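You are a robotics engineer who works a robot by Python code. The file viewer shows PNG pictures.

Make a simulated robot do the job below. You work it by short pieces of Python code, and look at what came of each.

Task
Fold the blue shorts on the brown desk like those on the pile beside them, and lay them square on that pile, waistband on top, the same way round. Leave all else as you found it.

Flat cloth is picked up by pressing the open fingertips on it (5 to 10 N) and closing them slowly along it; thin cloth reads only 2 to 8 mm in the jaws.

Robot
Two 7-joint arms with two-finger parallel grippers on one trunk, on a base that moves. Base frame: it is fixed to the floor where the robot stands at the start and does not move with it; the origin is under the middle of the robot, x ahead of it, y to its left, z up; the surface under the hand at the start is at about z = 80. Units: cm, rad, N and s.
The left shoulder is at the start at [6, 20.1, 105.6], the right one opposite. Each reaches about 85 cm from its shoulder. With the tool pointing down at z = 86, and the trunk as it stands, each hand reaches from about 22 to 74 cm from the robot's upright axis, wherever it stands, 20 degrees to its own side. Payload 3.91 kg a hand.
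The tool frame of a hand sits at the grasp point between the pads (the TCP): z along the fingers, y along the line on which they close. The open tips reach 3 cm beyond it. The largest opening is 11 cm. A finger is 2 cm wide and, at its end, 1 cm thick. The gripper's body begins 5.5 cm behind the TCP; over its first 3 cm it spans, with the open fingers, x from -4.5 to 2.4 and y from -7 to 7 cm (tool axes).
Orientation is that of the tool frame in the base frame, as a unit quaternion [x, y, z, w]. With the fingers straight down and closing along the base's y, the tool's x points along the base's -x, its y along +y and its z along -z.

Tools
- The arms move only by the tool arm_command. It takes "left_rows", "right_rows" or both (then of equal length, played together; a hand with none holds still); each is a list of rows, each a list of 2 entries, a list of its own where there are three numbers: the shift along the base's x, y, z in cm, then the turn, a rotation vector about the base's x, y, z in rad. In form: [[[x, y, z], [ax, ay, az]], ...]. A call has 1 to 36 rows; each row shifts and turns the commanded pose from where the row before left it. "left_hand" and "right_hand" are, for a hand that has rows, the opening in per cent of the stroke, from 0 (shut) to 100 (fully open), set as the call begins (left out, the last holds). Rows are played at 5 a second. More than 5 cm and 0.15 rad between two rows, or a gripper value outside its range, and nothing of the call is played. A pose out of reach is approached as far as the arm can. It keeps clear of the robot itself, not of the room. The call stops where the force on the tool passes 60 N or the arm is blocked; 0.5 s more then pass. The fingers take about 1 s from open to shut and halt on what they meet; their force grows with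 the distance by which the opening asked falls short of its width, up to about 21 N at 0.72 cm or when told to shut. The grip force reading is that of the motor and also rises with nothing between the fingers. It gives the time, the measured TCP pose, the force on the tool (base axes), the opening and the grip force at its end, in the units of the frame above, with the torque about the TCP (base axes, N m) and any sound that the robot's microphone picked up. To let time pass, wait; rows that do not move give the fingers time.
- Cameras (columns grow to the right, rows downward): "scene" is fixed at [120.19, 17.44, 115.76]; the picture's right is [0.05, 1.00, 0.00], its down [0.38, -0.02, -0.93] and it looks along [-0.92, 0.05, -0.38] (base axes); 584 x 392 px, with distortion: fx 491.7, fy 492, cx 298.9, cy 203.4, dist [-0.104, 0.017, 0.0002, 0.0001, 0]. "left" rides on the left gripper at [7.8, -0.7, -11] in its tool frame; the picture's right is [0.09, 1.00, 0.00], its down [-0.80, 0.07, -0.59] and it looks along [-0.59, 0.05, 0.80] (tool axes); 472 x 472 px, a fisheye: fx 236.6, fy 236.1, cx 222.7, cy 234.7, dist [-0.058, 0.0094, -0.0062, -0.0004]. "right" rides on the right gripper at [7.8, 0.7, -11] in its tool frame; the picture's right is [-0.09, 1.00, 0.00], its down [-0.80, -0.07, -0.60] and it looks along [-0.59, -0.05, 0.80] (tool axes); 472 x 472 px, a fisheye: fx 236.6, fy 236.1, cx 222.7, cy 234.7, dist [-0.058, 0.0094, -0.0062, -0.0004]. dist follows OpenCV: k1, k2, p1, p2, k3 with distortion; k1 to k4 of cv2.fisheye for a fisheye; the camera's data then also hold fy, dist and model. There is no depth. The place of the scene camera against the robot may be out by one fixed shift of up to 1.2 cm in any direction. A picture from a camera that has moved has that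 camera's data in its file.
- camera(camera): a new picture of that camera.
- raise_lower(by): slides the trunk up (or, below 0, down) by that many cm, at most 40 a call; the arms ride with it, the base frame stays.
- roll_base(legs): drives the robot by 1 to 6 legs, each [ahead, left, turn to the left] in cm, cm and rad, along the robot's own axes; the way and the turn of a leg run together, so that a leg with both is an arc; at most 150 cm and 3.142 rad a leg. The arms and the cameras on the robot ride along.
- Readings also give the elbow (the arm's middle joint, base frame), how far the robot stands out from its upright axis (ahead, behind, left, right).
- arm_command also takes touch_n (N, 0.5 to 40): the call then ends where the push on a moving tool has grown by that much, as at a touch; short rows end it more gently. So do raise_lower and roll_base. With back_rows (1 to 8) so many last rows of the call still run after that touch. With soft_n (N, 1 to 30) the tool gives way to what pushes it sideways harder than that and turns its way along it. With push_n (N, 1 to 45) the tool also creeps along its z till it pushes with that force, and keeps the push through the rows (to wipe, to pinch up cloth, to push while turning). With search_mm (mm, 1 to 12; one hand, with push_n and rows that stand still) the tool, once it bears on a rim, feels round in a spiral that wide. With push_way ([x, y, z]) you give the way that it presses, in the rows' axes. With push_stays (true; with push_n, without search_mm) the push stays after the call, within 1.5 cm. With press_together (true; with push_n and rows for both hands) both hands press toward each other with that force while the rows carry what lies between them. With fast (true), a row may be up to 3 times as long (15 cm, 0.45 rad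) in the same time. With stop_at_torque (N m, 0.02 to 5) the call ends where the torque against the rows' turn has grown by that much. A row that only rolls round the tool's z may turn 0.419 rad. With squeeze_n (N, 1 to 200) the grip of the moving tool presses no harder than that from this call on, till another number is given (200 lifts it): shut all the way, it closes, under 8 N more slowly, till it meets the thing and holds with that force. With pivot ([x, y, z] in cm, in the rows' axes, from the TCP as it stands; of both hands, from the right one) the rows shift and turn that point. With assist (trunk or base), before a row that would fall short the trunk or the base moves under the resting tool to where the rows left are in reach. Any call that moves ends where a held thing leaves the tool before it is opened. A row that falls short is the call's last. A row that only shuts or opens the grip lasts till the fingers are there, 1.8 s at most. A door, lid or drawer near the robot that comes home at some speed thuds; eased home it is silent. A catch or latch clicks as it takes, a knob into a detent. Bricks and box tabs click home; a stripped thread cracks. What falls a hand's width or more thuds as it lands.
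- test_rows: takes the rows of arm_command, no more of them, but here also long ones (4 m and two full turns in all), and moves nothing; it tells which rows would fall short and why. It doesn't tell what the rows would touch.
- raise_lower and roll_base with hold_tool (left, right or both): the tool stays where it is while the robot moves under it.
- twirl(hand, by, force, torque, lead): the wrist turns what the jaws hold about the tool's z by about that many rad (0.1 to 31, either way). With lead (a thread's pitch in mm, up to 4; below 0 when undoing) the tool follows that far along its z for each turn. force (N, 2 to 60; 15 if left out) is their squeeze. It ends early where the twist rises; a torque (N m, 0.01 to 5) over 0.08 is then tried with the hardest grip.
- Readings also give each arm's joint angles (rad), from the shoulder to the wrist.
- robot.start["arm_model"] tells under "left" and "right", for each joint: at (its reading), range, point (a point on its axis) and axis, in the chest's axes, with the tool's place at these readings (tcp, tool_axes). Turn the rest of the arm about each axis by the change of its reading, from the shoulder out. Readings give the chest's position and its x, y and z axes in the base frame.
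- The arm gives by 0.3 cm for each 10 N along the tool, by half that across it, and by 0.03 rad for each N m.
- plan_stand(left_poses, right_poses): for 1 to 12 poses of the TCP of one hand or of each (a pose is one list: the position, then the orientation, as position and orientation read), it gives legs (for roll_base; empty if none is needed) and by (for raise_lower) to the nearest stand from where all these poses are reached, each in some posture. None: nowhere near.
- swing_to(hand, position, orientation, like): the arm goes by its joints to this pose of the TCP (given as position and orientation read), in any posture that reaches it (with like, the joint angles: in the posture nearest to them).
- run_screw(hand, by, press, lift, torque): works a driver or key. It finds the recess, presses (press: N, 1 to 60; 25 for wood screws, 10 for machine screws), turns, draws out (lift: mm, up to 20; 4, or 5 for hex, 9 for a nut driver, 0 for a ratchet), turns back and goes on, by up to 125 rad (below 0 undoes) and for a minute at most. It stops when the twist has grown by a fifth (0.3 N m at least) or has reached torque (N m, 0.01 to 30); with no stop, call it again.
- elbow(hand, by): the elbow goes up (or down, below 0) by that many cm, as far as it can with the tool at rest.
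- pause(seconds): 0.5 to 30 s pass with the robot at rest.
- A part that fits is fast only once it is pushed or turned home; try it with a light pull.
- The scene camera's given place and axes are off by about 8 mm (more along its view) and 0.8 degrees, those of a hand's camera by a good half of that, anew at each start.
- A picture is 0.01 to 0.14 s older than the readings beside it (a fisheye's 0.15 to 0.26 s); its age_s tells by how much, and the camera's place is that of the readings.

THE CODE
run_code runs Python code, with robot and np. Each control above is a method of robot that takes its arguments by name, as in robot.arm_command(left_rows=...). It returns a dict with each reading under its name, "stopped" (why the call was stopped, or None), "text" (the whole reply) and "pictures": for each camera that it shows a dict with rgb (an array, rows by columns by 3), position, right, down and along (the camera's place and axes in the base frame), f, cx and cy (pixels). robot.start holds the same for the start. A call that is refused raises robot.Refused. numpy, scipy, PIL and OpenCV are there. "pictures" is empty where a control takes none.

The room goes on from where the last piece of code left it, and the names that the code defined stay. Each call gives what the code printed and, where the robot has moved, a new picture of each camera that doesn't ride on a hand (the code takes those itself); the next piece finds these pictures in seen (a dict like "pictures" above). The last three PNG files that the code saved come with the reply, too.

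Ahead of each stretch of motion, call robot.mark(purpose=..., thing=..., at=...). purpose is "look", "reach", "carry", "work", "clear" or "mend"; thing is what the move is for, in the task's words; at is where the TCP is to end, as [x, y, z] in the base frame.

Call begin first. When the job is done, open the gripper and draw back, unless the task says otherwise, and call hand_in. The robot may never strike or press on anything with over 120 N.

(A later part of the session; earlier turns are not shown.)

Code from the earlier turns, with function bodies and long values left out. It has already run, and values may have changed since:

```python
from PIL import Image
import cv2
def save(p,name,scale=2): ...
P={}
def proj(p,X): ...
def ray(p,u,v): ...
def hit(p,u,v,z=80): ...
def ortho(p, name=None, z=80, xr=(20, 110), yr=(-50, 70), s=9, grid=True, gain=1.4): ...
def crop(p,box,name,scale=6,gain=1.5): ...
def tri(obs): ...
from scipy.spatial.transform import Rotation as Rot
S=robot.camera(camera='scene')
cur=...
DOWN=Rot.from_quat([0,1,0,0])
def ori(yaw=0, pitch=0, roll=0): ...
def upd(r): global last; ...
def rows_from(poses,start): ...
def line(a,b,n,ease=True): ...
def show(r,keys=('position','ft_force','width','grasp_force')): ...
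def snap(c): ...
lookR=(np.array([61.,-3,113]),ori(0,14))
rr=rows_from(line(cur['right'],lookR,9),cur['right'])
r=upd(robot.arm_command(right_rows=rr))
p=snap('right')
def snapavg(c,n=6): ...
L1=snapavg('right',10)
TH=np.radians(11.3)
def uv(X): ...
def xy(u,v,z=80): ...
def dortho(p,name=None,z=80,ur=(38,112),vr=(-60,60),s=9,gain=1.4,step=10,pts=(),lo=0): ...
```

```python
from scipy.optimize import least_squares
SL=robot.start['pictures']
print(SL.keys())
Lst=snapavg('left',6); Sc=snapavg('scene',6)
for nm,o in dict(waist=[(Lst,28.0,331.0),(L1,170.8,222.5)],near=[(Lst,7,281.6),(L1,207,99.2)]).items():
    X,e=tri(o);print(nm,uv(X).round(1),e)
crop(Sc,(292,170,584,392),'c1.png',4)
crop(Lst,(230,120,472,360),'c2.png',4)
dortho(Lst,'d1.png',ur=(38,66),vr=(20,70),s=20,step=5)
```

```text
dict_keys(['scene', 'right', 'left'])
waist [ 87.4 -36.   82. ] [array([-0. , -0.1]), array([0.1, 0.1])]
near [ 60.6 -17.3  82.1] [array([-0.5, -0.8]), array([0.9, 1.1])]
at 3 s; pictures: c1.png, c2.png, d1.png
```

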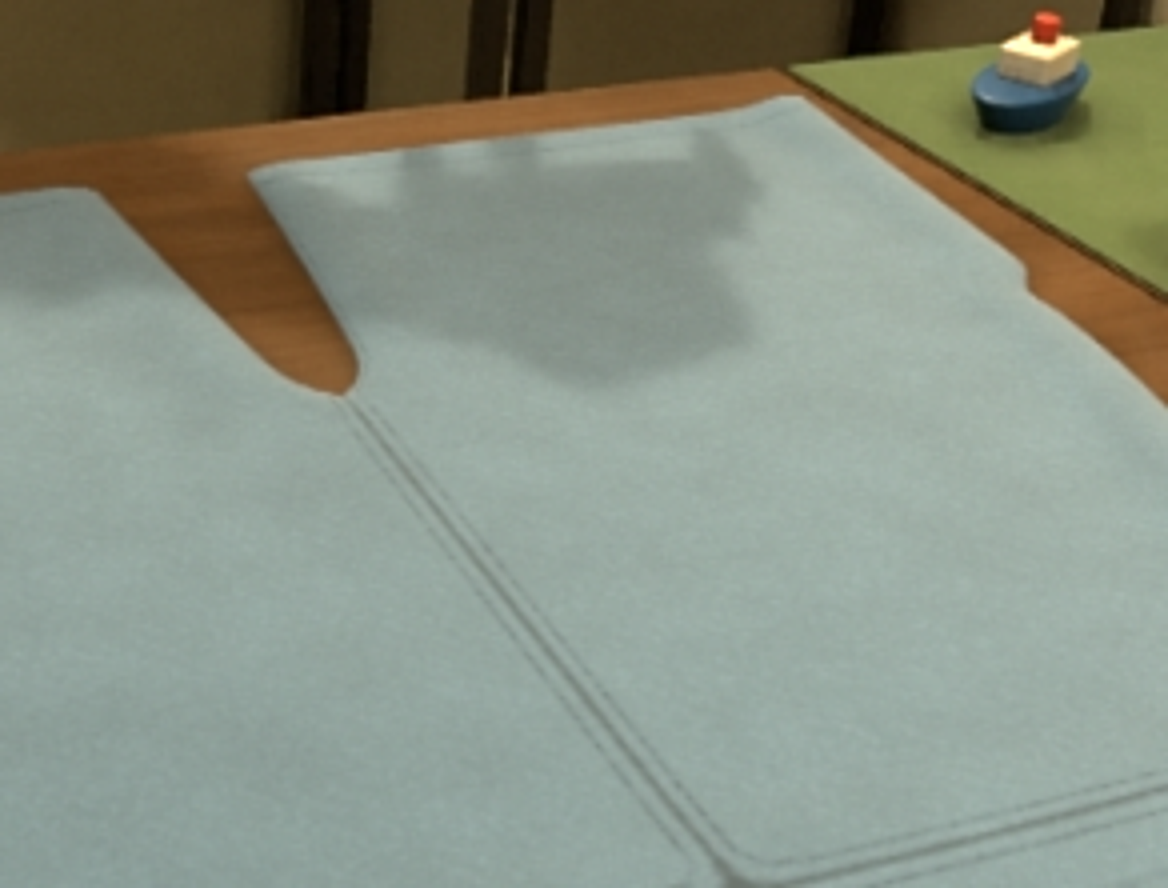

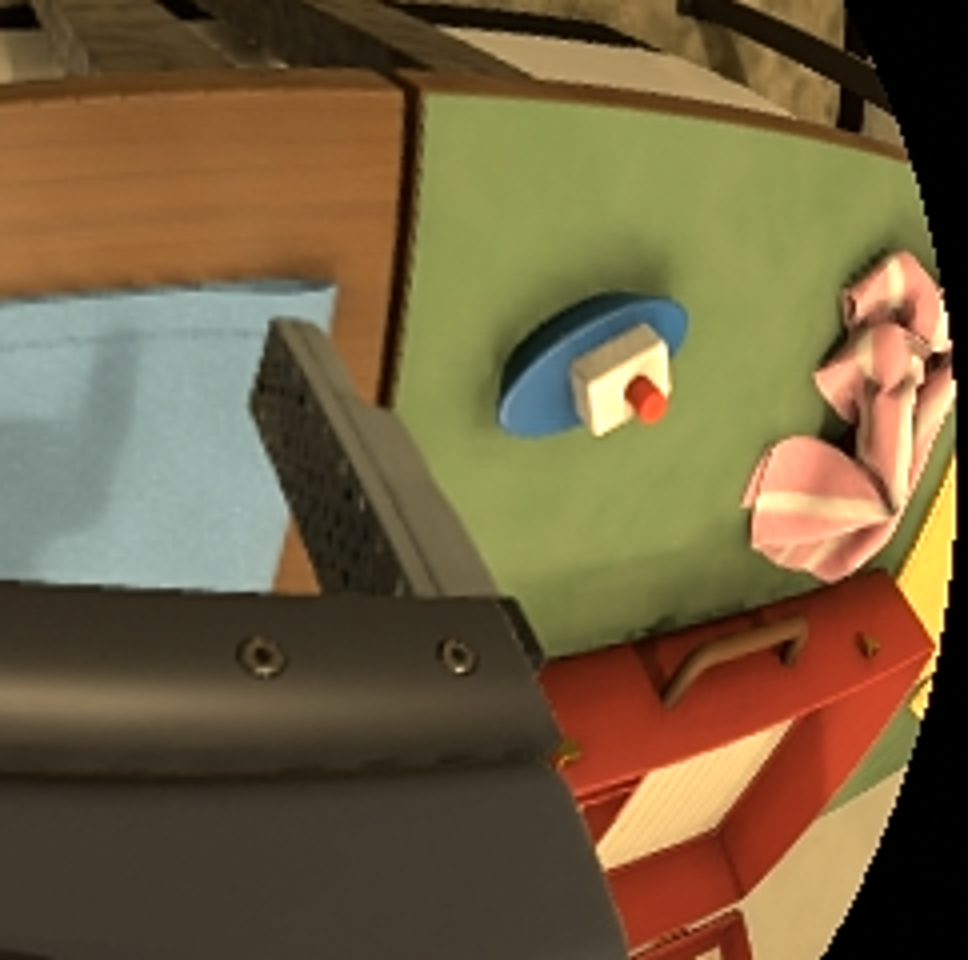

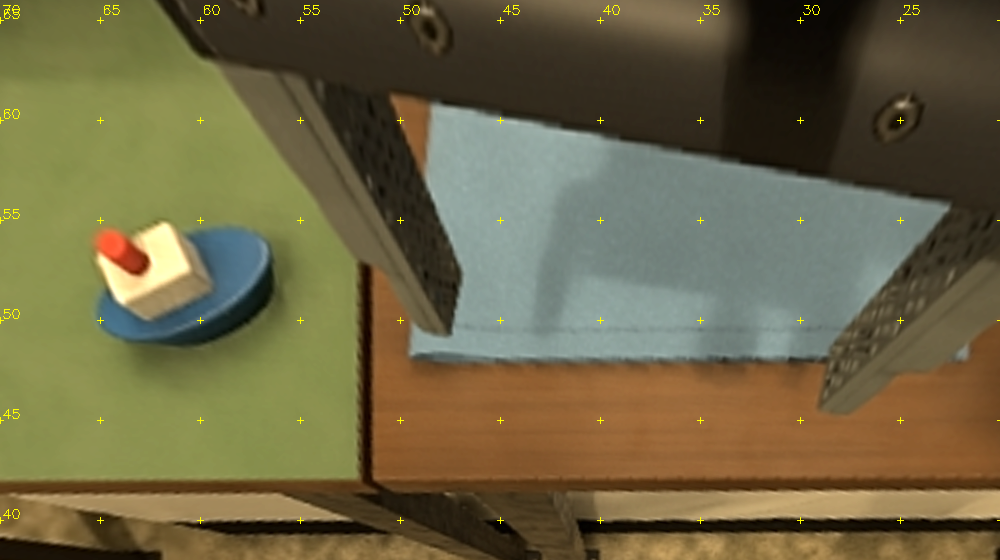

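```python
obs=[((492,194.3),xy(48.2,49.5,80.5)),((354.5,213.8),xy(48.1,21.6,80.2)),((377.5,269),xy(66.9,18.5,80.2)),((474,388.8),xy(92.3,18.7,80.2)),((145.6,233.6),xy(48.2,-13.3,80.4)),((108.8,260.8),xy(60.4,-17,82)),((485.8,187),xy(42,51.5,80)),
((406,143),np.array([34.98,41,90.55])),((470,142),np.array([34.98,52.9,90.55])),((127,166),np.array([44.52,-6.55,90.53])),((202,165),np.array([44.52,5.4,90.53]))]
def fixsc(p,x=None):
    x=SCX if x is None else x
    q=dict(p);R=Rot.from_rotvec(x[3:6]);q['position']=np.array(p['position'])+x[:3]
    for k in('right','down','along'): q[k]=R.apply(np.array(p[k]))
    return q
def res(x):
    q=fixsc(Sc,x);return np.concatenate([proj(q,X)-(np.array(u)-0.5) for u,X in obs]+[x[:3]/1.0,x[3:]/0.015])
o=least_squares(res,np.zeros(6));SCX=o.x;print(SCX.round(3),res(SCX).round(1))
dortho(fixsc(Sc),'d1.png',z=80.2,s=10)
AM=robot.start['arm_model']
def fk(h,q):
    m=AM[h];R=np.eye(3);t=np.zeros(3);pts=[]
    for i in range(7):
        pt=np.array(m['point'][i]);pts.append(R@pt+t)
        Ri=Rot.from_rotvec(np.array(m['axis'][i])/np.linalg.norm(m['axis'][i])*(q[i]-m['at'][i])).as_matrix()
        t=t+R@(pt-Ri@pt);R=R@Ri
    return R@np.array(m['tcp'])+t,R@np.array(m['tool_axes']).T,pts
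def ik(h,p,R,q0):
    lo,hi=np.array(AM[h]['range']).T
    def f(q):
        a,B,_=fk(h,q);return np.concatenate([a-p,30*Rot.from_matrix(B@R.as_matrix().T).as_rotvec(),0.05*(q-q0)])
    o=least_squares(f,np.clip(q0,lo+1e-3,hi-1e-3),bounds=(lo,hi));return o.x,np.linalg.norm(o.fun[:6])
def dori(yaw=0,pitch=0,roll=0):
    # desk axes; yaw first, then lean ahead (pitch) and to the left (roll)
    return Rot.from_euler('z',TH)*Rot.from_euler('x',roll,degrees=True)*Rot.from_euler('y',-pitch,degrees=True)*Rot.from_euler('z',yaw,degrees=True)*DOWN
def tochest(pose,st):
    ub,vb,phi,dz=st;Rz=Rot.from_euler('z',-(TH+np.radians(phi)))
    return Rz.apply(pose[0]-xy(ub,vb,105.58+dz)),Rz*pose[1]
def segd(A,B):
    def samp(P_): return np.concatenate([np.linspace(P_[i],P_[i+1],8) for i in range(len(P_)-1)])
    a,b=samp(A),samp(B);return np.min(np.linalg.norm(a[:,None]-b[None],axis=2))
def chk(st,pl,pr):
    out={};ch=[]
    for h,ps in(('left',pl),('right',pr)):
        p,R=tochest(ps,st);q,e=ik(h,p,R,np.array(AM[h]['at']));a,B,pts=fk(h,q);ch.append([pts[1],pts[3],pts[5],a]);out[h]=(round(e,2),q.round(2).tolist(),round(np.linalg.norm(pts[5]-pts[1]),1))
    print(st,out,'gap',round(segd(*ch),1))
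for st in [(21,30,30,4),(21,20,30,4),(24,25,15,4),(20,20,40,4)]:
    chk(st,(xy(52,48,83),dori(90)),(xy(93.5,37.5,83),dori(90)))
for st in [(21,-10,30,4),(21,-20,30,4),(24,-20,15,4),(20,-10,40,4),(20,-20,40,4)]:
    chk(st,(xy(52,-13,83.5),dori(90,0,40)),(xy(93.5,-2,83.5),dori(90,0,40)))
```

```text
[ 1.359  2.255 -2.924 -0.018  0.017  0.024] [ 2.2  2.4 -1.4 -0.5 -2.  -3.4  1.1  1.8  0.1  0.9  2.3  2.3 -1.   0.7
 -0.9 -0.4 -1.4 -0.5  1.5 -1.2 -1.1 -2.4  1.4  2.3 -2.9 -1.2  1.2  1.6]
(21, 30, 30, 4) {'left': (np.float64(0.0), [-0.93, 1.1, -0.51, 1.95, 0.45, 0.4, 1.25], np.float64(36.6)), 'right': (np.float64(0.0), [0.15, 1.31, -0.1, 0.64, -0.28, 1.15, -1.11], np.float64(61.7))} gap 26.7
(21, 20, 30, 4) {'left': (np.float64(0.0), [-0.67, 1.03, -0.55, 1.92, 0.34, 0.41, 1.06], np.float64(37.3)), 'right': (np.float64(0.83), [0.04, 1.64, -0.21, 0.03, -0.14, 1.44, -1.06], np.float64(65.0))} gap 29.6
(24, 25, 15, 4) {'left': (np.float64(0.0), [-0.61, 0.92, -0.58, 2.24, 0.64, 0.18, 0.89], np.float64(28.3)), 'right': (np.float64(1.16), [-0.18, 1.72, -0.2, 0.03, -0.15, 1.44, -1.09], np.float64(65.0))} gap 28.4
(20, 20, 40, 4) {'left': (np.float64(0.0), [-0.76, 1.12, -0.47, 1.74, 0.24, 0.51, 1.17], np.float64(41.8)), 'right': (np.float64(0.0), [0.21, 1.38, -0.14, 0.43, -0.21, 1.25, -1.04], np.float64(63.5))} gap 30.0
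(21, -10, 30, 4) {'left': (np.float64(0.0), [-1.57, 1.57, -0.44, 1.28, -0.07, 1.21, 2.38], np.float64(52.2)), 'right': (np.float64(0.0), [0.58, 1.24, 0.45, 0.87, -0.06, 0.88, -1.53], np.float64(59.0))} gap 4.1
(21, -20, 30, 4) {'left': (np.float64(0.0), [-1.57, 1.52, -0.61, 1.58, 0.02, 0.94, 2.2], np.float64(45.8)), 'right': (np.float64(0.0), [0.36, 1.37, 0.38, 0.67, -0.02, 0.88, -1.42], np.float64(61.4))} gap 7.6
(24, -20, 15, 4) {'left': (np.float64(0.0), [-1.56, 1.49, -0.69, 1.82, 0.19, 0.86, 2.19], np.float64(40.0)), 'right': (np.float64(0.0), [0.01, 1.59, 0.28, 0.39, 0.06, 1.01, -1.4], np.float64(63.8))} gap 8.3
(20, -10, 40, 4) {'left': (np.float64(0.0), [-1.62, 1.6, -0.38, 1.15, -0.14, 1.25, 2.35], np.float64(54.6)), 'right': (np.float64(0.0), [0.82, 1.14, 0.5, 0.98, -0.04, 0.84, -1.58], np.float64(57.3))} gap 2.5
(20, -20, 40, 4) {'left': (np.float64(0.0), [-1.61, 1.54, -0.55, 1.44, -0.07, 0.98, 2.19], np.float64(48.8)), 'right': (np.float64(0.0), [0.62, 1.24, 0.45, 0.84, -0.05, 0.81, -1.44], np.float64(59.3))} gap 5.9
at 3 s; pictures: d1.png
```

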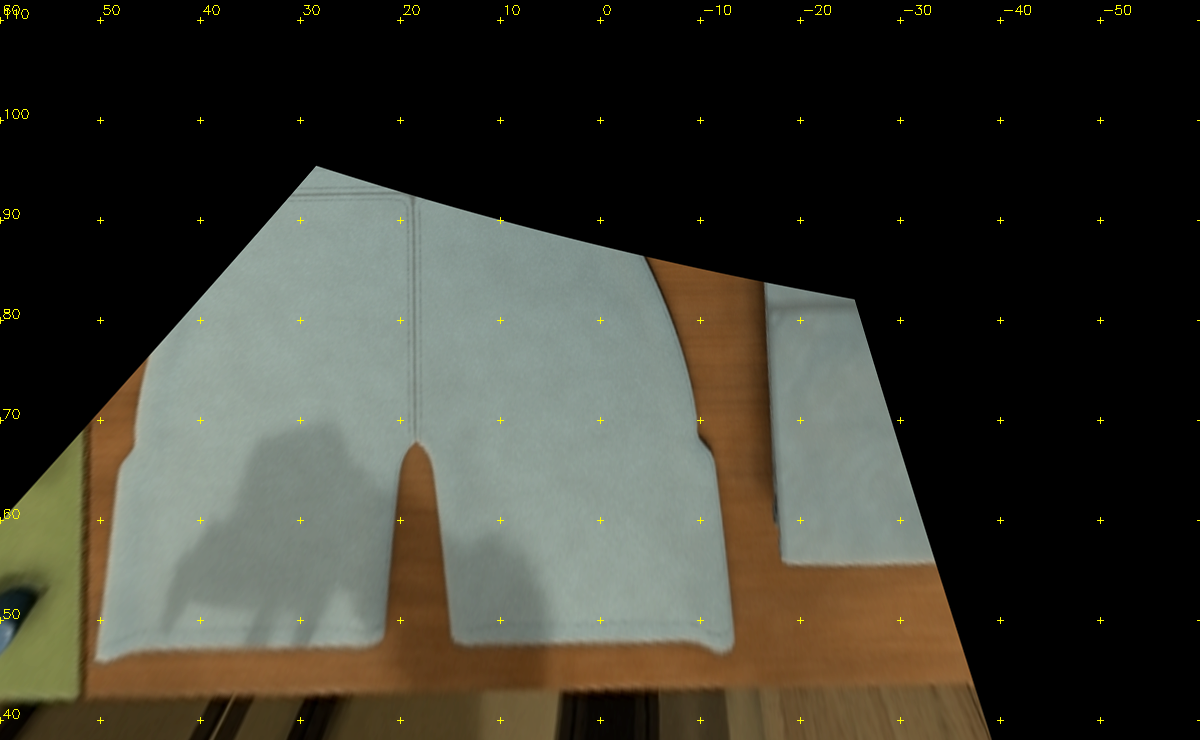

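```python
R0=SL['right'];
print('legs',uv(hit(Lst,229,107,0)).round(1),uv(hit(Lst,256,106,0)).round(1),uv(hit(Lst,63,147,0)).round(1),uv(hit(R0,146,133,0)).round(1),uv(hit(R0,333,90,0)).round(1))
print('base',[hit(R0,u,v,15).round(1) for u,v in [(147,20),(152,48),(180,61),(220,62),(270,53),(286,35)]])
q=fixsc(Sc)
for u,v in [(100,130),(104,163),(301,125),(301,158),(200,168)]:
    d=ray(q,u,v);o=q['position'];print((u,v),[np.round(o+d*(x-o[0])/d[0],1) for x in (10,18)])
def chk2(st,pl,pr):
    ch=[];o=[]
    for h,ps in(('left',pl),('right',pr)):
        p,R=tochest(ps,st);q,e=ik(h,p,R,np.array(AM[h]['at']));a,B,pts=fk(h,q);ch.append([pts[1],pts[3],pts[5],a]);o+=[e,np.linalg.norm(pts[5]-pts[1])]
    return np.round(o+[segd(*ch)],1)
for ub in (21,24):
  for phi in (10,20,30):
    print(ub,phi,'start',[(vb,chk2((ub,vb,phi,7),(xy(52.5,48.3,83.2),dori(85)),(xy(92.5,38.2,83.2),dori(80)))[[1,3,4]].tolist()) for vb in (22,30,38)])
    print('    end',[(vb,chk2((ub,vb,phi,7),(xy(55.5,-11,84),dori(95,0,10)),(xy(89.5,-1,84),dori(100,0,35)))[[1,3,4]].tolist()) for vb in (-12,-20,-27)])
```

```text
legs [44.6 41.4  0. ] [45. 53.  0.] [ 44.7 -47.6   0. ] [ 44.6 -46.3   0. ] [45.3 42.4  0. ]
base [array([  0.5, -25.2,  15. ]), array([ 15. , -24.2,  15. ]), array([ 23.4, -14.3,  15. ]), array([25.9, -0. , 15. ]), array([22.6, 18.4, 15. ]), array([13.8, 25.3, 15. ])]
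(100, 130) [array([ 10. , -23.8,  89. ]), array([ 18. , -20.6,  90.7])]
(104, 163) [array([ 10. , -24. ,  81.1]), array([ 18. , -20.9,  83.3])]
(301, 125) [array([10. , 22.8, 88.7]), array([18. , 22.6, 90.4])]
(301, 158) [array([10. , 22.7, 80.8]), array([18. , 22.5, 83.1])]
(200, 168) [array([10. , -1.2, 79.1]), array([18. ,  0.3, 81.5])]
21 10 start [(22, [31.1, 65.0, 28.4]), (30, [30.7, 65.0, 25.3]), (38, [32.3, 65.0, 21.5])]
    end [(-12, [40.7, 63.1, 13.0]), (-20, [36.7, 65.0, 12.6]), (-27, [34.3, 65.0, 15.1])]
21 20 start [(22, [34.5, 65.0, 28.4]), (30, [34.2, 64.9, 25.2]), (38, [35.7, 62.2, 22.7])]
    end [(-12, [43.6, 59.6, 14.8]), (-20, [39.9, 62.3, 16.9]), (-27, [37.8, 65.0, 15.4])]
21 30 start [(22, [38.0, 64.8, 28.5]), (30, [37.6, 61.4, 26.3]), (38, [38.8, 58.9, 22.2])]
    end [(-12, [46.4, 56.3, 14.0]), (-20, [43.0, 58.8, 17.6]), (-27, [41.1, 61.8, 19.6])]
24 10 start [(22, [28.3, 65.0, 29.1]), (30, [27.8, 65.0, 25.9]), (38, [29.6, 62.9, 23.3])]
    end [(-12, [38.3, 60.3, 15.2]), (-20, [34.1, 63.1, 16.3]), (-27, [31.5, 65.0, 15.6])]
24 20 start [(22, [31.7, 65.0, 29.1]), (30, [31.3, 62.1, 27.2]), (38, [32.9, 59.4, 23.6])]
    end [(-12, [41.2, 56.8, 15.4]), (-20, [37.3, 59.6, 18.4]), (-27, [35.0, 62.7, 19.4])]
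24 30 start [(22, [35.2, 62.2, 30.4]), (30, [34.7, 58.7, 27.2]), (38, [36.0, 56.1, 22.7])]
    end [(-12, [43.8, 53.5, 14.0]), (-20, [40.3, 56.1, 18.1]), (-27, [38.2, 59.2, 21.0])]
at 3 s; pictures: none, as the robot has not moved
```

```python
dortho(Lst,'d1.png',z=0,ur=(-20,70),vr=(-60,80),s=7,gain=1.6)
dortho(R0,'d2.png',z=0,ur=(-20,70),vr=(-70,70),s=7,gain=1.6)
for a,b in [((244,152),(558,68)),((221,157),(537,85))]:
    print(tri([(Lst,a[0]/2,a[1]/2),(R0,b[0]/2,b[1]/2)]))
def as_now(pose,st):
    p,R=tochest(pose,st);b=last['robot x, y, heading'];Rz=Rot.from_euler('z',b[2])
    return Rz.apply(p)+np.array([b[0],b[1],last['chest position'][2]]),Rz*R
def tst(st,pls,prs):
    t=robot.test_rows(left_rows=rows_from([as_now(p,st) for p in pls],cur['left']),right_rows=rows_from([as_now(p,st) for p in prs],cur['right']))['text'];print(st,t)
for ub,vb,phi in [(23,17,35),(22,18,38),(24,15,35)]:
    ride=30
    sh=lambda p:(p[0]+xy(0,ride,0),p[1])
    pls=[(xy(52.5,48.3,92),dori(-95)),(xy(52.5,48.3,83.2),dori(-95)),(xy(55.5,35,101),dori(-90)),sh((xy(55.5,-11,84),dori(-85,0,15)))]
    prs=[(xy(90,36,92),dori(80)),(xy(92.5,38.2,83.2),dori(80)),(xy(89.5,33.5,91.5),dori(90,0,15)),sh((xy(89.5,-1,84),dori(100,0,35)))]
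    tst((ub,vb,phi,7),pls,prs)
    print([chk2((ub,vb,phi,7),a,b).tolist() for a,b in zip(pls,prs)])
```

```text
(array([21.26171729, 16.85423355, 39.22620177]), [array([-1.2, -3.9]), array([1.5, 4.1])])
(array([22.86656182, 13.42869044, 38.95425044]), [array([0.1, 0.1]), array([-0.1, -0.2])])
(23, 17, 35, 7) every row is in reach
[[0.0, 38.0, 0.0, 60.0, 34.1], [0.0, 39.0, 0.0, 63.9, 32.5], [0.0, 40.2, 0.0, 55.8, 26.9], [0.0, 46.3, 0.0, 53.2, 16.2]]
(22, 18, 38, 7) every row is in reach
[[0.0, 39.8, 0.0, 59.3, 33.8], [0.0, 40.8, 0.0, 63.2, 32.6], [0.0, 42.2, 0.0, 55.3, 25.8], [0.0, 48.4, 0.0, 53.1, 15.1]]
(24, 15, 35, 7) every row is in reach
[[0.0, 37.7, 0.0, 60.3, 34.6], [0.0, 38.8, 0.0, 64.2, 33.0], [0.0, 39.2, 0.0, 55.8, 28.2], [0.0, 44.5, 0.0, 52.8, 17.3]]
at 3 s; pictures: scene, d1.png, d2.png
```

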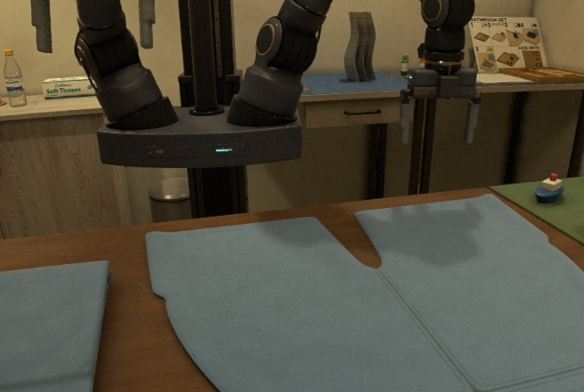

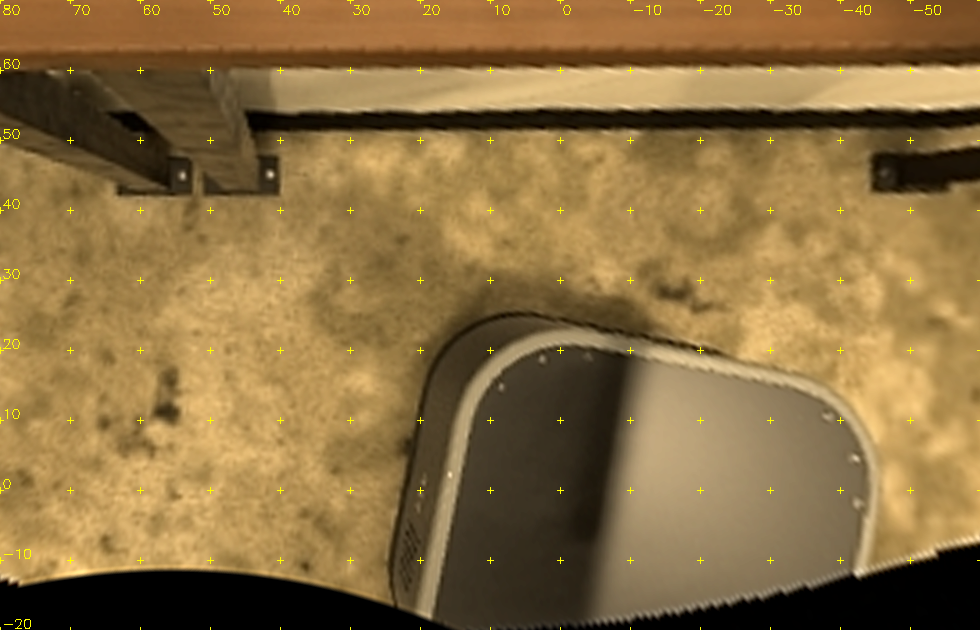

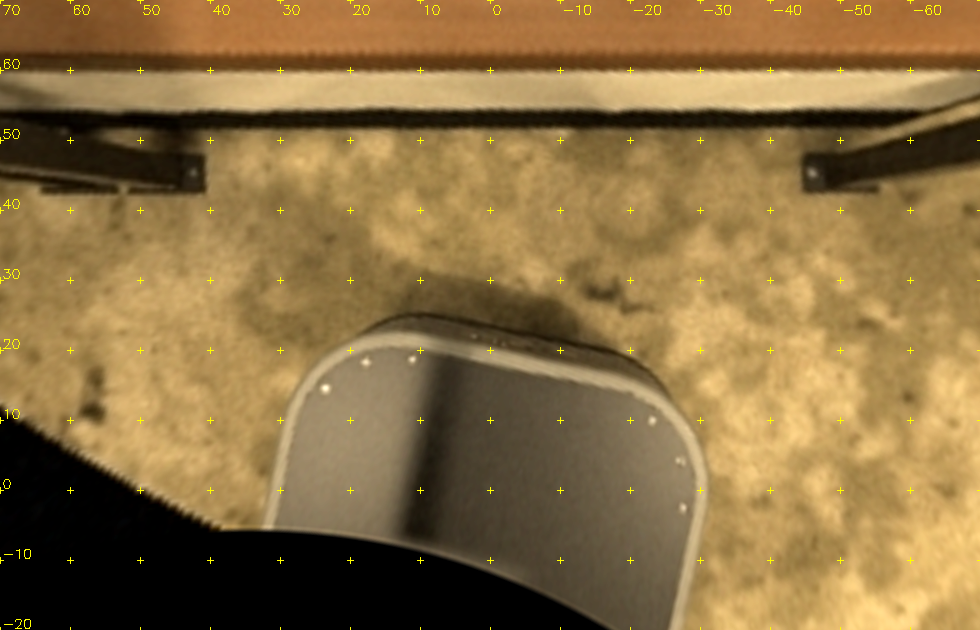

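```python
crop(R0,(0,110,200,260),'c1.png',6,2.2)
crop(Lst,(0,90,400,220),'c2.png',3,2.2)
crop(R0,(300,70,472,150),'c3.png',7,2.5)
```

```text
at 3 s; pictures: c1.png, c2.png, c3.png
```

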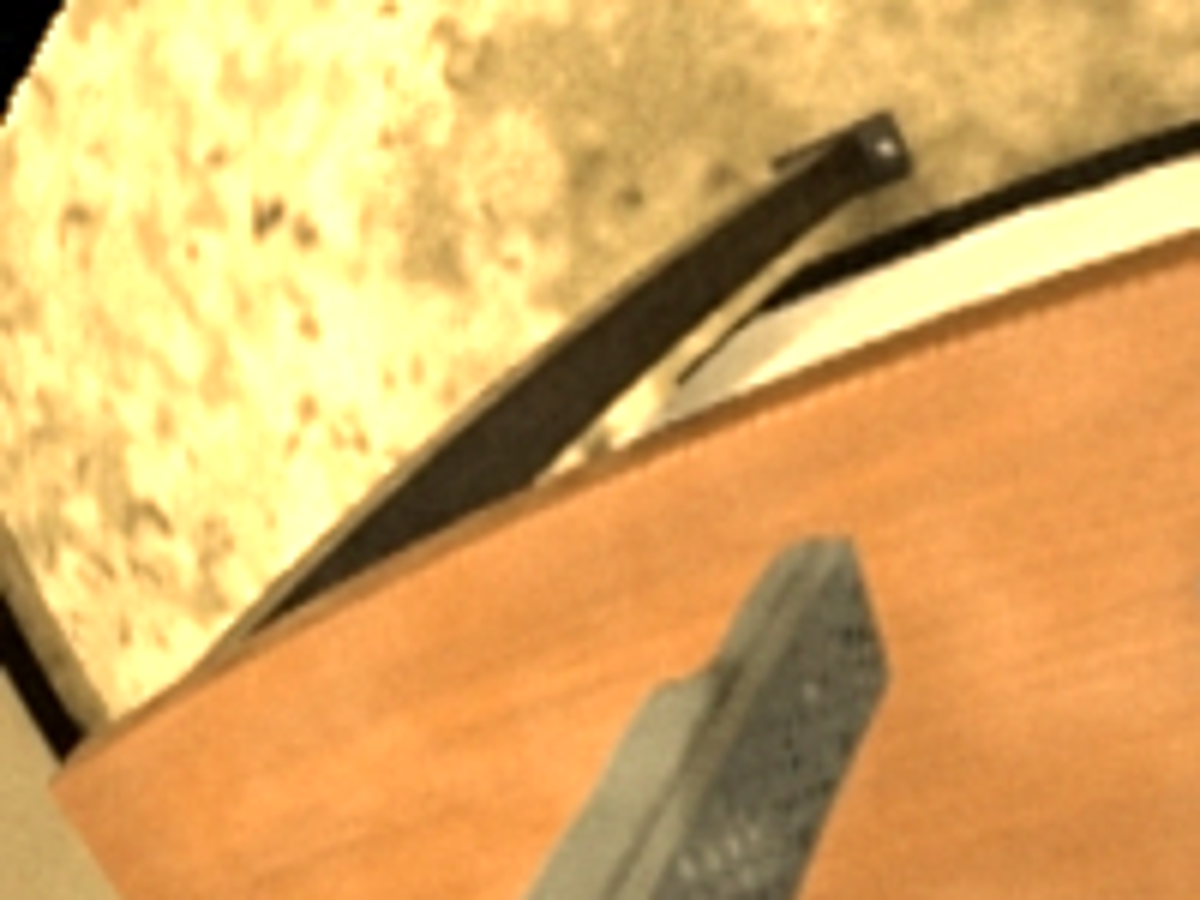

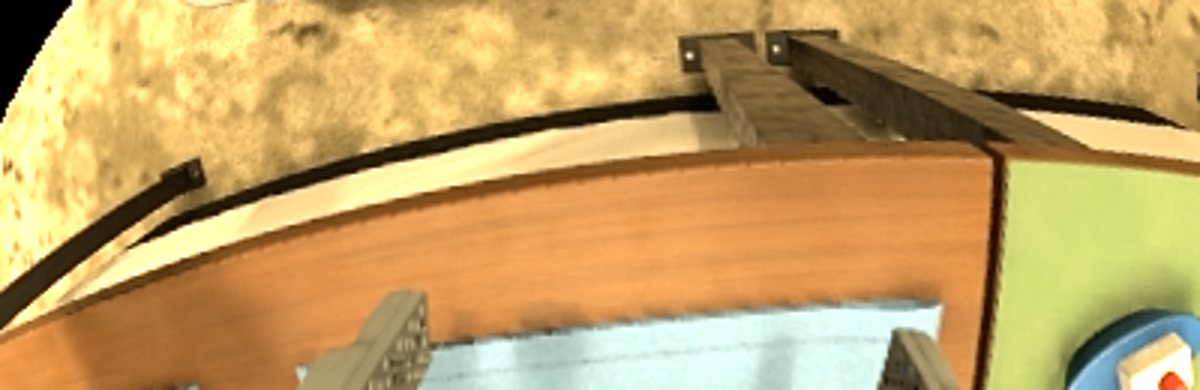

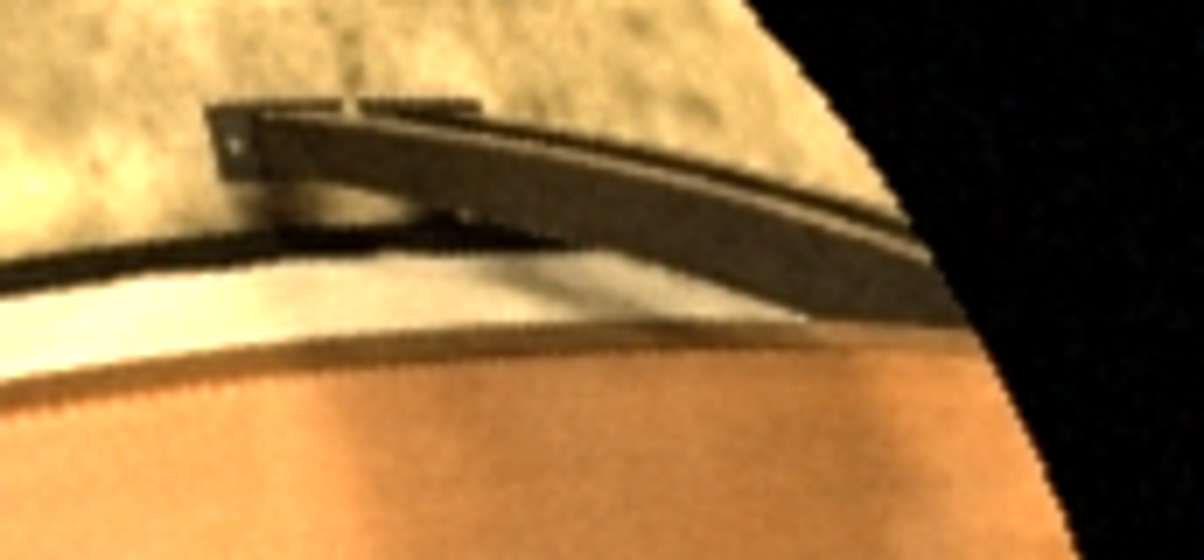

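```python
for a,b in [((57.3,162.3),(133.3,154.7)),((42.7,172.3),(125.8,163)),((65.3,147.3),(147,134.3))]:
    X,e=tri([(Lst,a[0]-.5,a[1]-.5),(R0,b[0]-.5,b[1]-.5)]);print(uv(X).round(1),e)
for z in (10,15,20,25,30): print(z,uv(hit(R0,133.3,154.7,z)).round(1),uv(hit(R0,125.8,163,z)).round(1),uv(hit(R0,300+450/7,70+218/7,z)).round(1))
```

```text
[ 52.1 -58.   -2.5] [array([0. , 0.1]), array([-0.1, -0.2])]
[ 51.3 -53.8  16.2] [array([0.1, 0.2]), array([-0.1, -0.3])]
[ 45.  -46.2  -0. ] [array([ 0., -0.]), array([-0., -0.])]
10 [ 50.7 -51.9  10. ] [ 52.9 -57.   10. ] [50.2 53.4 10. ]
15 [ 49.9 -49.5  15. ] [ 52.  -54.3  15. ] [49.5 50.2 15. ]
20 [ 49.1 -47.1  20. ] [ 51.1 -51.7  20. ] [48.7 47.  20. ]
25 [ 48.3 -44.8  25. ] [ 50.2 -49.   25. ] [48.  43.8 25. ]
30 [ 47.6 -42.4  30. ] [ 49.3 -46.4  30. ] [47.2 40.6 30. ]
at 3 s; pictures: none, as the robot has not moved
```

```python
st=(19.5,21.5,38,7);ride=31
sh=lambda p:(p[0]+xy(0,ride,0),p[1])
pls=[(xy(52.5,48.3,92),dori(-95)),(xy(52.5,48.3,83.2),dori(-95)),(xy(55.5,35,101),dori(-90)),sh((xy(55.5,-11,84),dori(-85,0,15)))]
prs=[(xy(90,36,92),dori(80)),(xy(92.5,38.2,83.2),dori(80)),(xy(89.5,33.5,91.5),dori(90,0,15)),sh((xy(89.5,-1,84),dori(100,0,35)))]
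tst(st,pls,prs)
print([chk2(st,a,b).tolist() for a,b in zip(pls,prs)])
def leg_to(ub,vb,phi):
    b=last['robot x, y, heading'];d=xy(ub,vb)[:2]-np.array(b[:2]);th=TH+np.radians(phi)-b[2]
    a=-b[2]-th/2;k=(th/2)/np.sin(th/2) if abs(th)>1e-4 else 1
    return [float(k*(d[0]*np.cos(a)-d[1]*np.sin(a))),float(k*(d[0]*np.sin(a)+d[1]*np.cos(a))),float(th)]
def stand():
    b=last['robot x, y, heading'];w=uv([b[0],b[1],0]);return (round(w[0],1),round(w[1],1),round(np.degrees(b[2]-TH),1),round(last['chest position'][2]-105.58,1))
print(leg_to(*st[:3]),stand())
```

```text
(19.5, 21.5, 38, 7) every row is in reach
[[0.0, 41.4, 0.0, 59.8, 32.1], [0.0, 42.4, 0.0, 63.7, 30.4], [0.0, 45.0, 0.0, 56.3, 23.2], [0.0, 51.7, 0.0, 55.0, 13.8]]
[24.852530278970086, 16.7824756310224, 0.8584473212332046] (np.float64(-0.2), np.float64(0.1), np.float64(-11.2), 0.0)
at 3 s; pictures: scene
```

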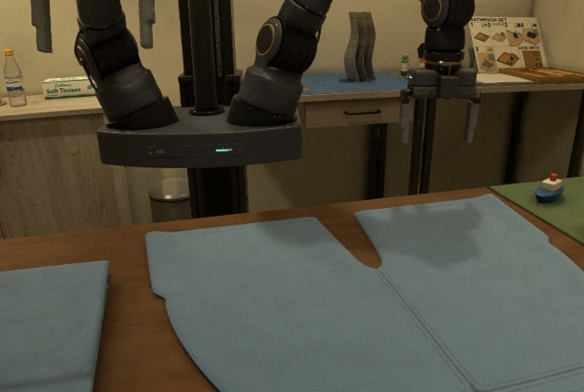

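```python
robot.mark(purpose='reach',thing='the blue shorts (left hem and waist corners)',at=list(xy(52.5,48.3,83.2)))
r=upd(robot.raise_lower(by=6));show(r)
r=upd(robot.roll_base(legs=[leg_to(19.5,21.5,38)]));show(r);print(stand());print(r['text'])
L2=snapavg('right',6);dortho(L2,'d1.png',z=80.2,ur=(50,112),vr=(-10,80),s=12,step=5);save(L2,'right.png')
```

```text
t 4.4 stopped None
left {'position': [35.0, 46.92, 99.42], 'ft_force': [0.2, -0.4, -0.2], 'width': 11.0, 'grasp_force': 0.0}
right {'position': [60.92, -3.12, 119.02], 'ft_force': [0.3, 0.0, -0.1], 'width': 11.0, 'grasp_force': 0.0}
t 7.3 stopped None
left {'position': [0.34, 81.89, 99.51], 'ft_force': [-0.1, 0.4, -0.2], 'width': 11.0, 'grasp_force': 0.0}
right {'position': [55.5, 70.36, 119.06], 'ft_force': [0.1, 0.3, -0.3], 'width': 11.0, 'grasp_force': 0.0}
(np.float64(19.3), np.float64(21.7), np.float64(39.5), 6.0)
time_s: 7.3
left_position: [0.34, 81.89, 99.51]
left_orientation: [-0.43, 0.903, -0.002, -0.001]
left_ft_force: [-0.1, 0.4, -0.2]
left_torque: [-0.05, -0.01, 0.0]
left_width: 11.0
left_grasp_force: 0.0
left_joint angles: [0.55, 0.276, -0.126, 1.81, -0.316, 0.864, -0.483]
left_elbow: [-4.4, 58.5, 140.5]
right_position: [55.5, 70.36, 119.06]
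right_orientation: [-0.426, 0.896, 0.053, 0.111]
right_ft_force: [0.1, 0.3, -0.3]
right_torque: [-0.02, 0.01, 0.01]
right_width: 11.0
right_grasp_force: 0.0
right_joint angles: [-0.593, 0.831, -0.295, 0.852, -0.199, 1.382, 0.384]
right_elbow: [42.9, 36.4, 137.8]
trunk travel left (down, up): [-56.0, 3.0]
robot x, y, heading: [14.64, 25.08, 0.886]
stands out: [64.0, 29.0, 54.0, 30.0]
chest position: [14.61, 25.37, 111.56]
chest axes: [[0.6321, 0.7749, -0.0021], [-0.7749, 0.6321, -0.0013], [0.0003, 0.0024, 1.0]]
at 7 s; pictures: scene, d1.png, right.png
```

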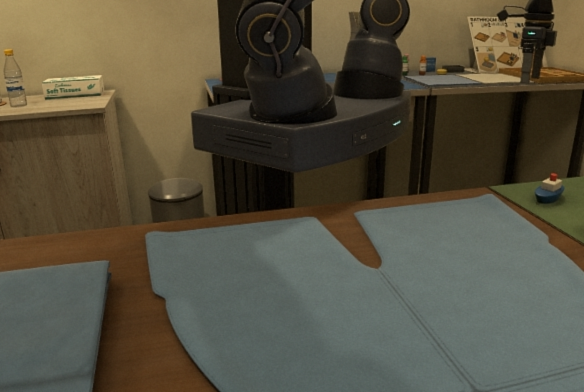

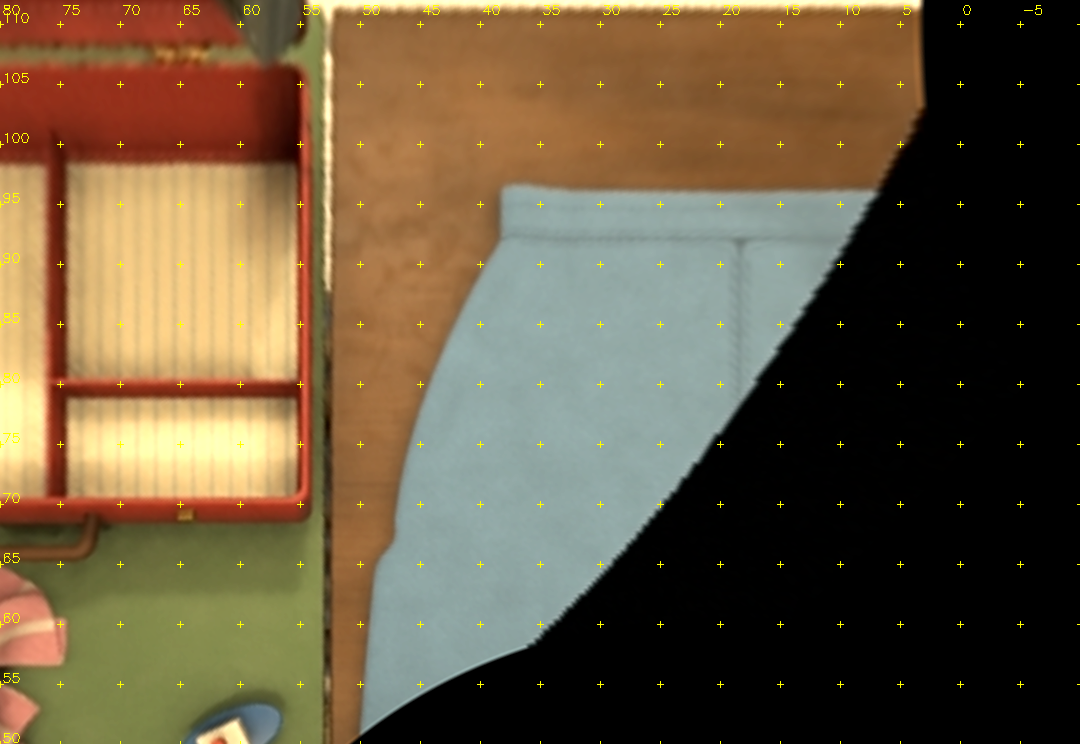

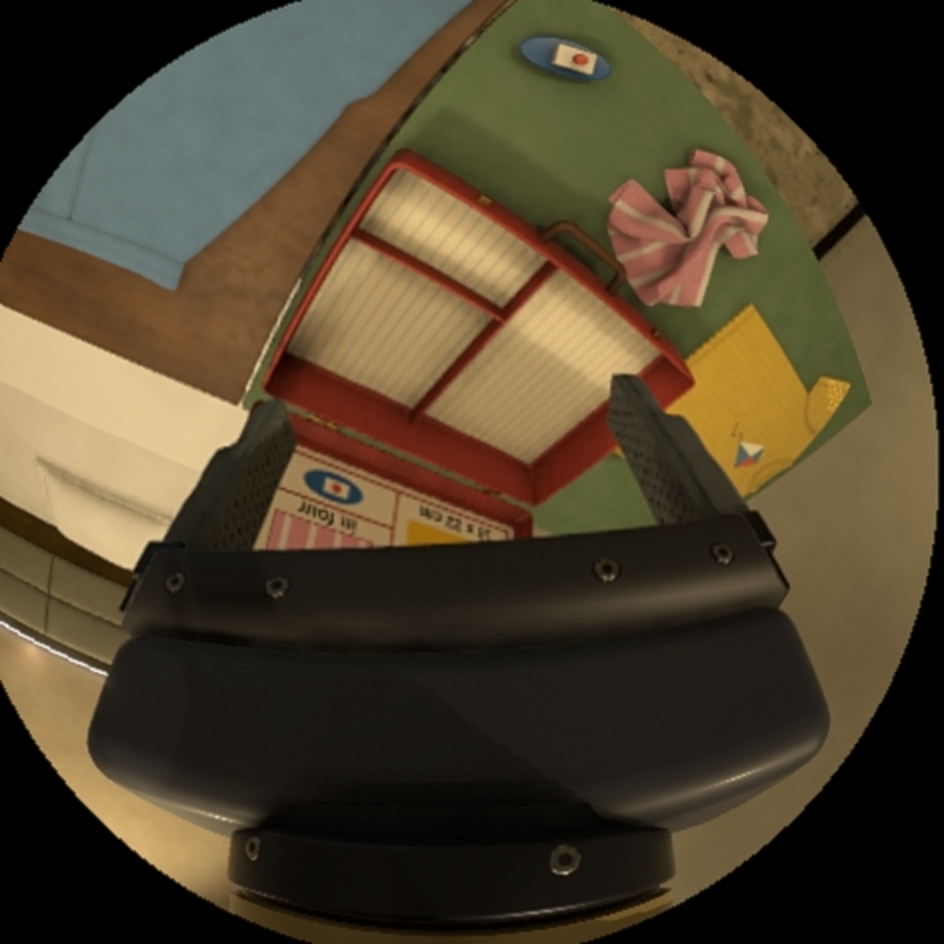

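```python
gl=(xy(52.9,48.3,88),dori(87));gr=(xy(91.5,37.7,88),dori(80))
n=14
pl=line(cur['left'],gl,n);pr=line(cur['right'],gr,n)
# keep the left hand high until it is past the toy boat
pl=[(p+np.array([0,0,4*np.sin(np.pi*((i+1)/n)**1.5)]),R) for i,(p,R) in enumerate(pl)]
lr,rr=rows_from(pl,cur['left']),rows_from(pr,cur['right'])
ext_l=[(xy(52.9,48.3,83.2),dori(87)),(xy(56,35,101),dori(90)),sh((xy(56,-11,84),dori(93,0,15)))]
ext_r=[(xy(91.5,37.7,83.2),dori(80)),(xy(88.5,33.5,91.5),dori(90,0,15)),sh((xy(88.5,-1,84),dori(100,0,35)))]
print(robot.test_rows(left_rows=rows_from(pl+ext_l,cur['left']),right_rows=rows_from(pr+ext_r,cur['right']))['text'])
print(max(np.linalg.norm(a[0]) for a in lr+rr),max(np.linalg.norm(a[1]) for a in lr+rr))
```

```text
every row is in reach
4.370167525281449 0.07352292909161356
at 7 s; pictures: scene
```

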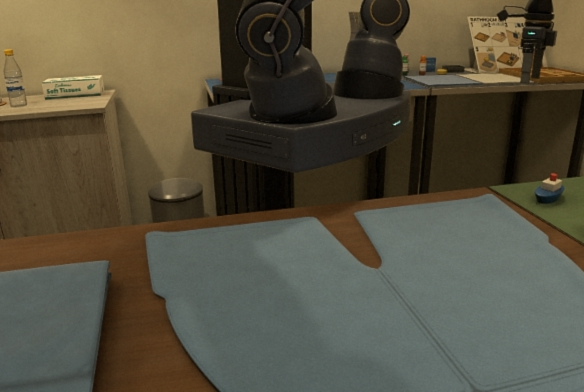

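```python
r=upd(robot.arm_command(left_rows=lr,right_rows=rr,left_hand=60,right_hand=60));show(r);print(stand())
print(uv(cur['left'][0]),uv(cur['right'][0]),r['left_joint angles'],r['right_joint angles'])
A=snapavg('left',4);B=snapavg('right',4)
def tips(h,w):
    p,R=cur[h];o=[]
    for sy in(-1,1):
        for a in(-1,1):
            for b in(0,1): o.append(uv(p+R.apply([a,sy*(w/2+b),3]))[:2])
    return o
a=dortho(A,z=80.2,ur=(42,66),vr=(34,58),s=24,step=2,pts=tips('left',6.6));b=dortho(B,z=80.2,ur=(78,102),vr=(24,48),s=24,step=2,pts=tips('right',6.6))
Image.fromarray(np.hstack([a,b])).save('d1.png');Image.fromarray(np.hstack([A['rgb'],B['rgb']])).save('hands.png')
```

```text
t 11.2 stopped None
left {'position': [42.41, 57.51, 88.12], 'ft_force': [0.2, -0.1, -0.1], 'width': 6.63, 'grasp_force': 0.0}
right {'position': [82.34, 54.86, 88.06], 'ft_force': [0.9, -0.1, -0.1], 'width': 6.58, 'grasp_force': 0.2}
(np.float64(19.3), np.float64(21.7), np.float64(39.5), 6.0)
[52.85673042 48.08507304 88.12      ] [91.49341646 37.66231465 88.06      ] [-0.569, 0.995, -0.117, 1.728, -0.374, 0.625, 1.651] [0.185, 1.208, -0.124, 0.693, -0.241, 1.168, -0.841]
at 11 s; pictures: scene, d1.png, hands.png
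```

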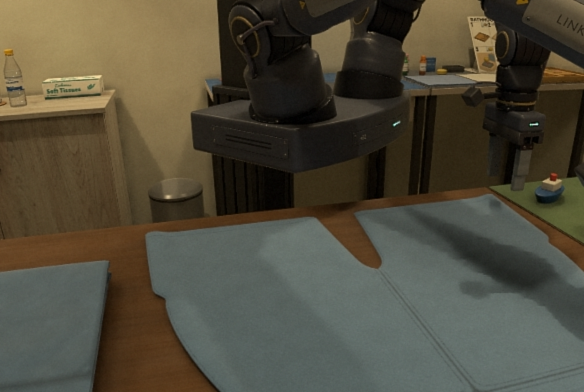

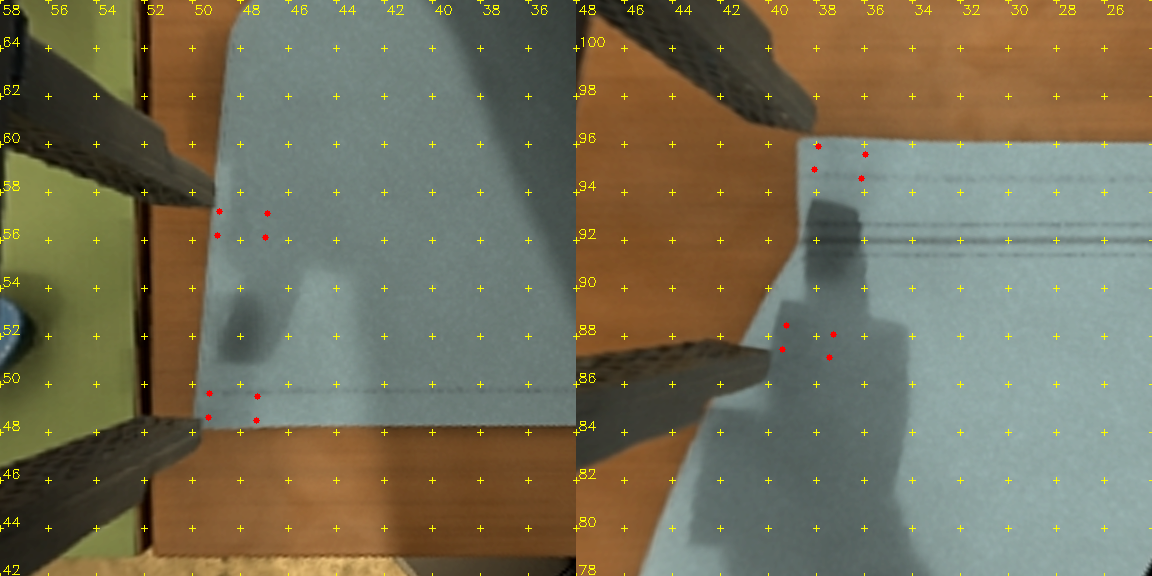

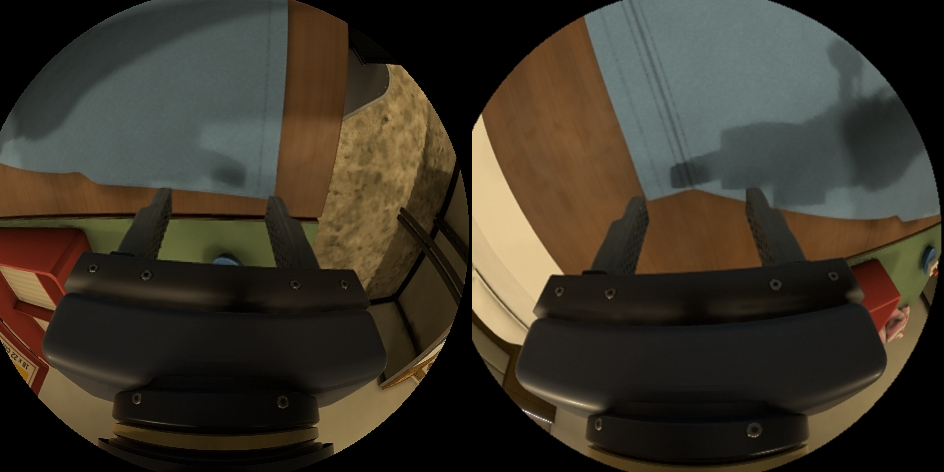

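```python
gl=(xy(53.1,48.1,83.8),dori(87));gr=(xy(91.4,37.7,83.8),dori(80))
r=upd(robot.arm_command(left_rows=rows_from(line(cur['left'],gl,3),cur['left']),right_rows=rows_from(line(cur['right'],gr,3),cur['right'])));show(r)
Z=[[0,0,0],[0,0,0]]
r=upd(robot.arm_command(left_rows=[Z]*4,right_rows=[Z]*4,push_n=7));show(r);print(r['text'][:400])
print(uv(cur['left'][0]),uv(cur['right'][0]))
def hands(name='hands.png',box=(110,100,350,300),k=2.5):
    A=snap('left');B=snap('right')
    ims=[np.array(Image.fromarray(np.clip(p['rgb']*1.5,0,255).astype(np.uint8)).crop(box).resize((int((box[2]-box[0])*k),int((box[3]-box[1])*k)),Image.BICUBIC)) for p in (A,B)]
    Image.fromarray(np.hstack(ims)).save(name);return A,B
hands();
```

```text
t 12.3 stopped None
left {'position': [42.63, 57.68, 83.78], 'ft_force': [0.0, 0.3, 0.2], 'width': 6.63, 'grasp_force': 0.0}
right {'position': [82.28, 54.91, 83.75], 'ft_force': [0.3, -0.2, 0.0], 'width': 6.58, 'grasp_force': 0.0}
t 13.4 stopped None
left {'position': [42.67, 57.62, 83.22], 'ft_force': [-0.5, -1.0, 10.3], 'width': 6.63, 'grasp_force': 0.1}
right {'position': [82.23, 54.96, 83.3], 'ft_force': [-1.4, -0.6, 6.9], 'width': 6.55, 'grasp_force': 0.2}
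time_s: 13.4
left_position: [42.67, 57.62, 83.22]
left_orientation: [0.756, -0.655, 0.002, 0.002]
left_ft_force: [-0.5, -1.0, 10.3]
left_mean force: [-0.05, -0.34, 2.98]
left_torque: [-0.04, 0.23, 0.01]
left_width: 6.63
left_grasp_force: 0.1
left_joint angles: [-0.539, 1.122, -0.133, 1.688, -0.377, 0.527, 1.644]
left_elbow: [26.8, 56.6, 130.7]
right_position: [82.23, 54.96, 83.3]
right_orientation
[53.13324431 48.14199465 83.22      ] [91.40514346 37.78193019 83.3       ]
at 13 s; pictures: scene, hands.png
```

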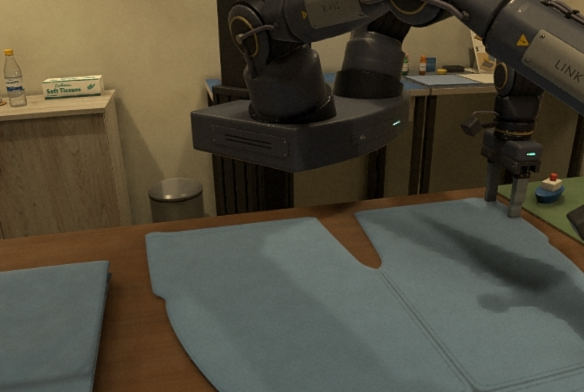

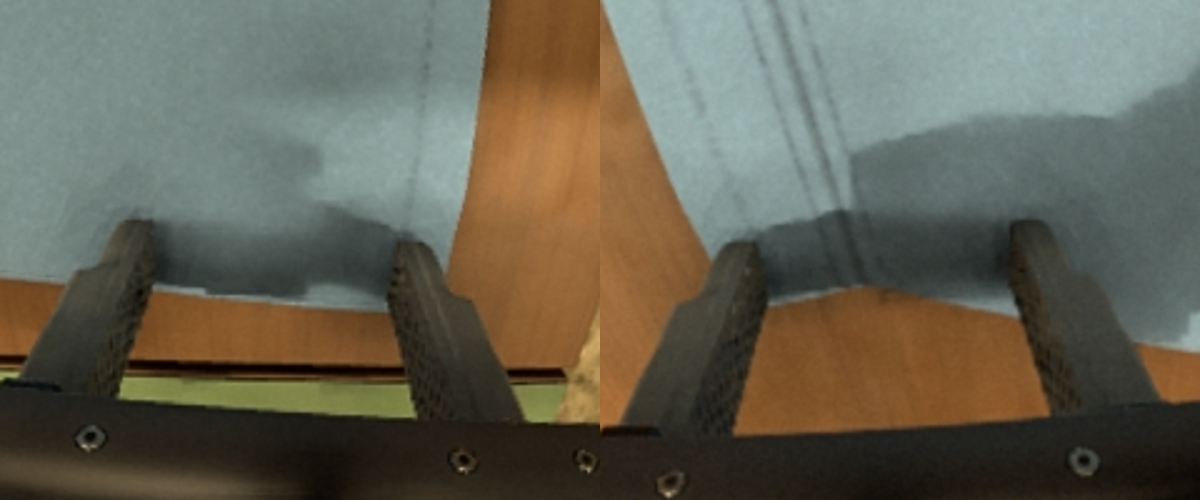

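```python
robot.mark(purpose='work',thing='pinch up the blue shorts at hem and waist corners',at=list(xy(56.2,48,83.2)))
def axis(h,sign):
    y=cur[h][1].apply([0,1,0]);y[2]=0;y/=np.linalg.norm(y)
    return y*np.sign(uv(y)[0])*sign
dl,dr=axis('left',1),axis('right',-1)
def pinch_step(pc,s=0.62):
    r=upd(robot.arm_command(left_rows=[[list(map(float,dl*s)),[0,0,0]]],right_rows=[[list(map(float,dr*s)),[0,0,0]]],left_hand=pc,right_hand=pc,push_n=7));show(r)
for pc in (48,36): pinch_step(pc)
hands();
```

```text
t 14.5 stopped None
left {'position': [43.33, 57.77, 83.23], 'ft_force': [0.2, 0.0, 7.2], 'width': 5.12, 'grasp_force': 1.5}
right {'position': [81.78, 54.94, 83.3], 'ft_force': [1.7, -0.5, 6.4], 'width': 5.2, 'grasp_force': 1.7}
t 15.9 stopped None
left {'position': [43.92, 57.8, 83.23], 'ft_force': [-0.7, -0.1, 6.7], 'width': 3.9, 'grasp_force': 1.1}
right {'position': [81.07, 54.89, 83.31], 'ft_force': [0.4, -0.3, 5.7], 'width': 4.29, 'grasp_force': 0.0}
at 16 s; pictures: scene, hands.png
```

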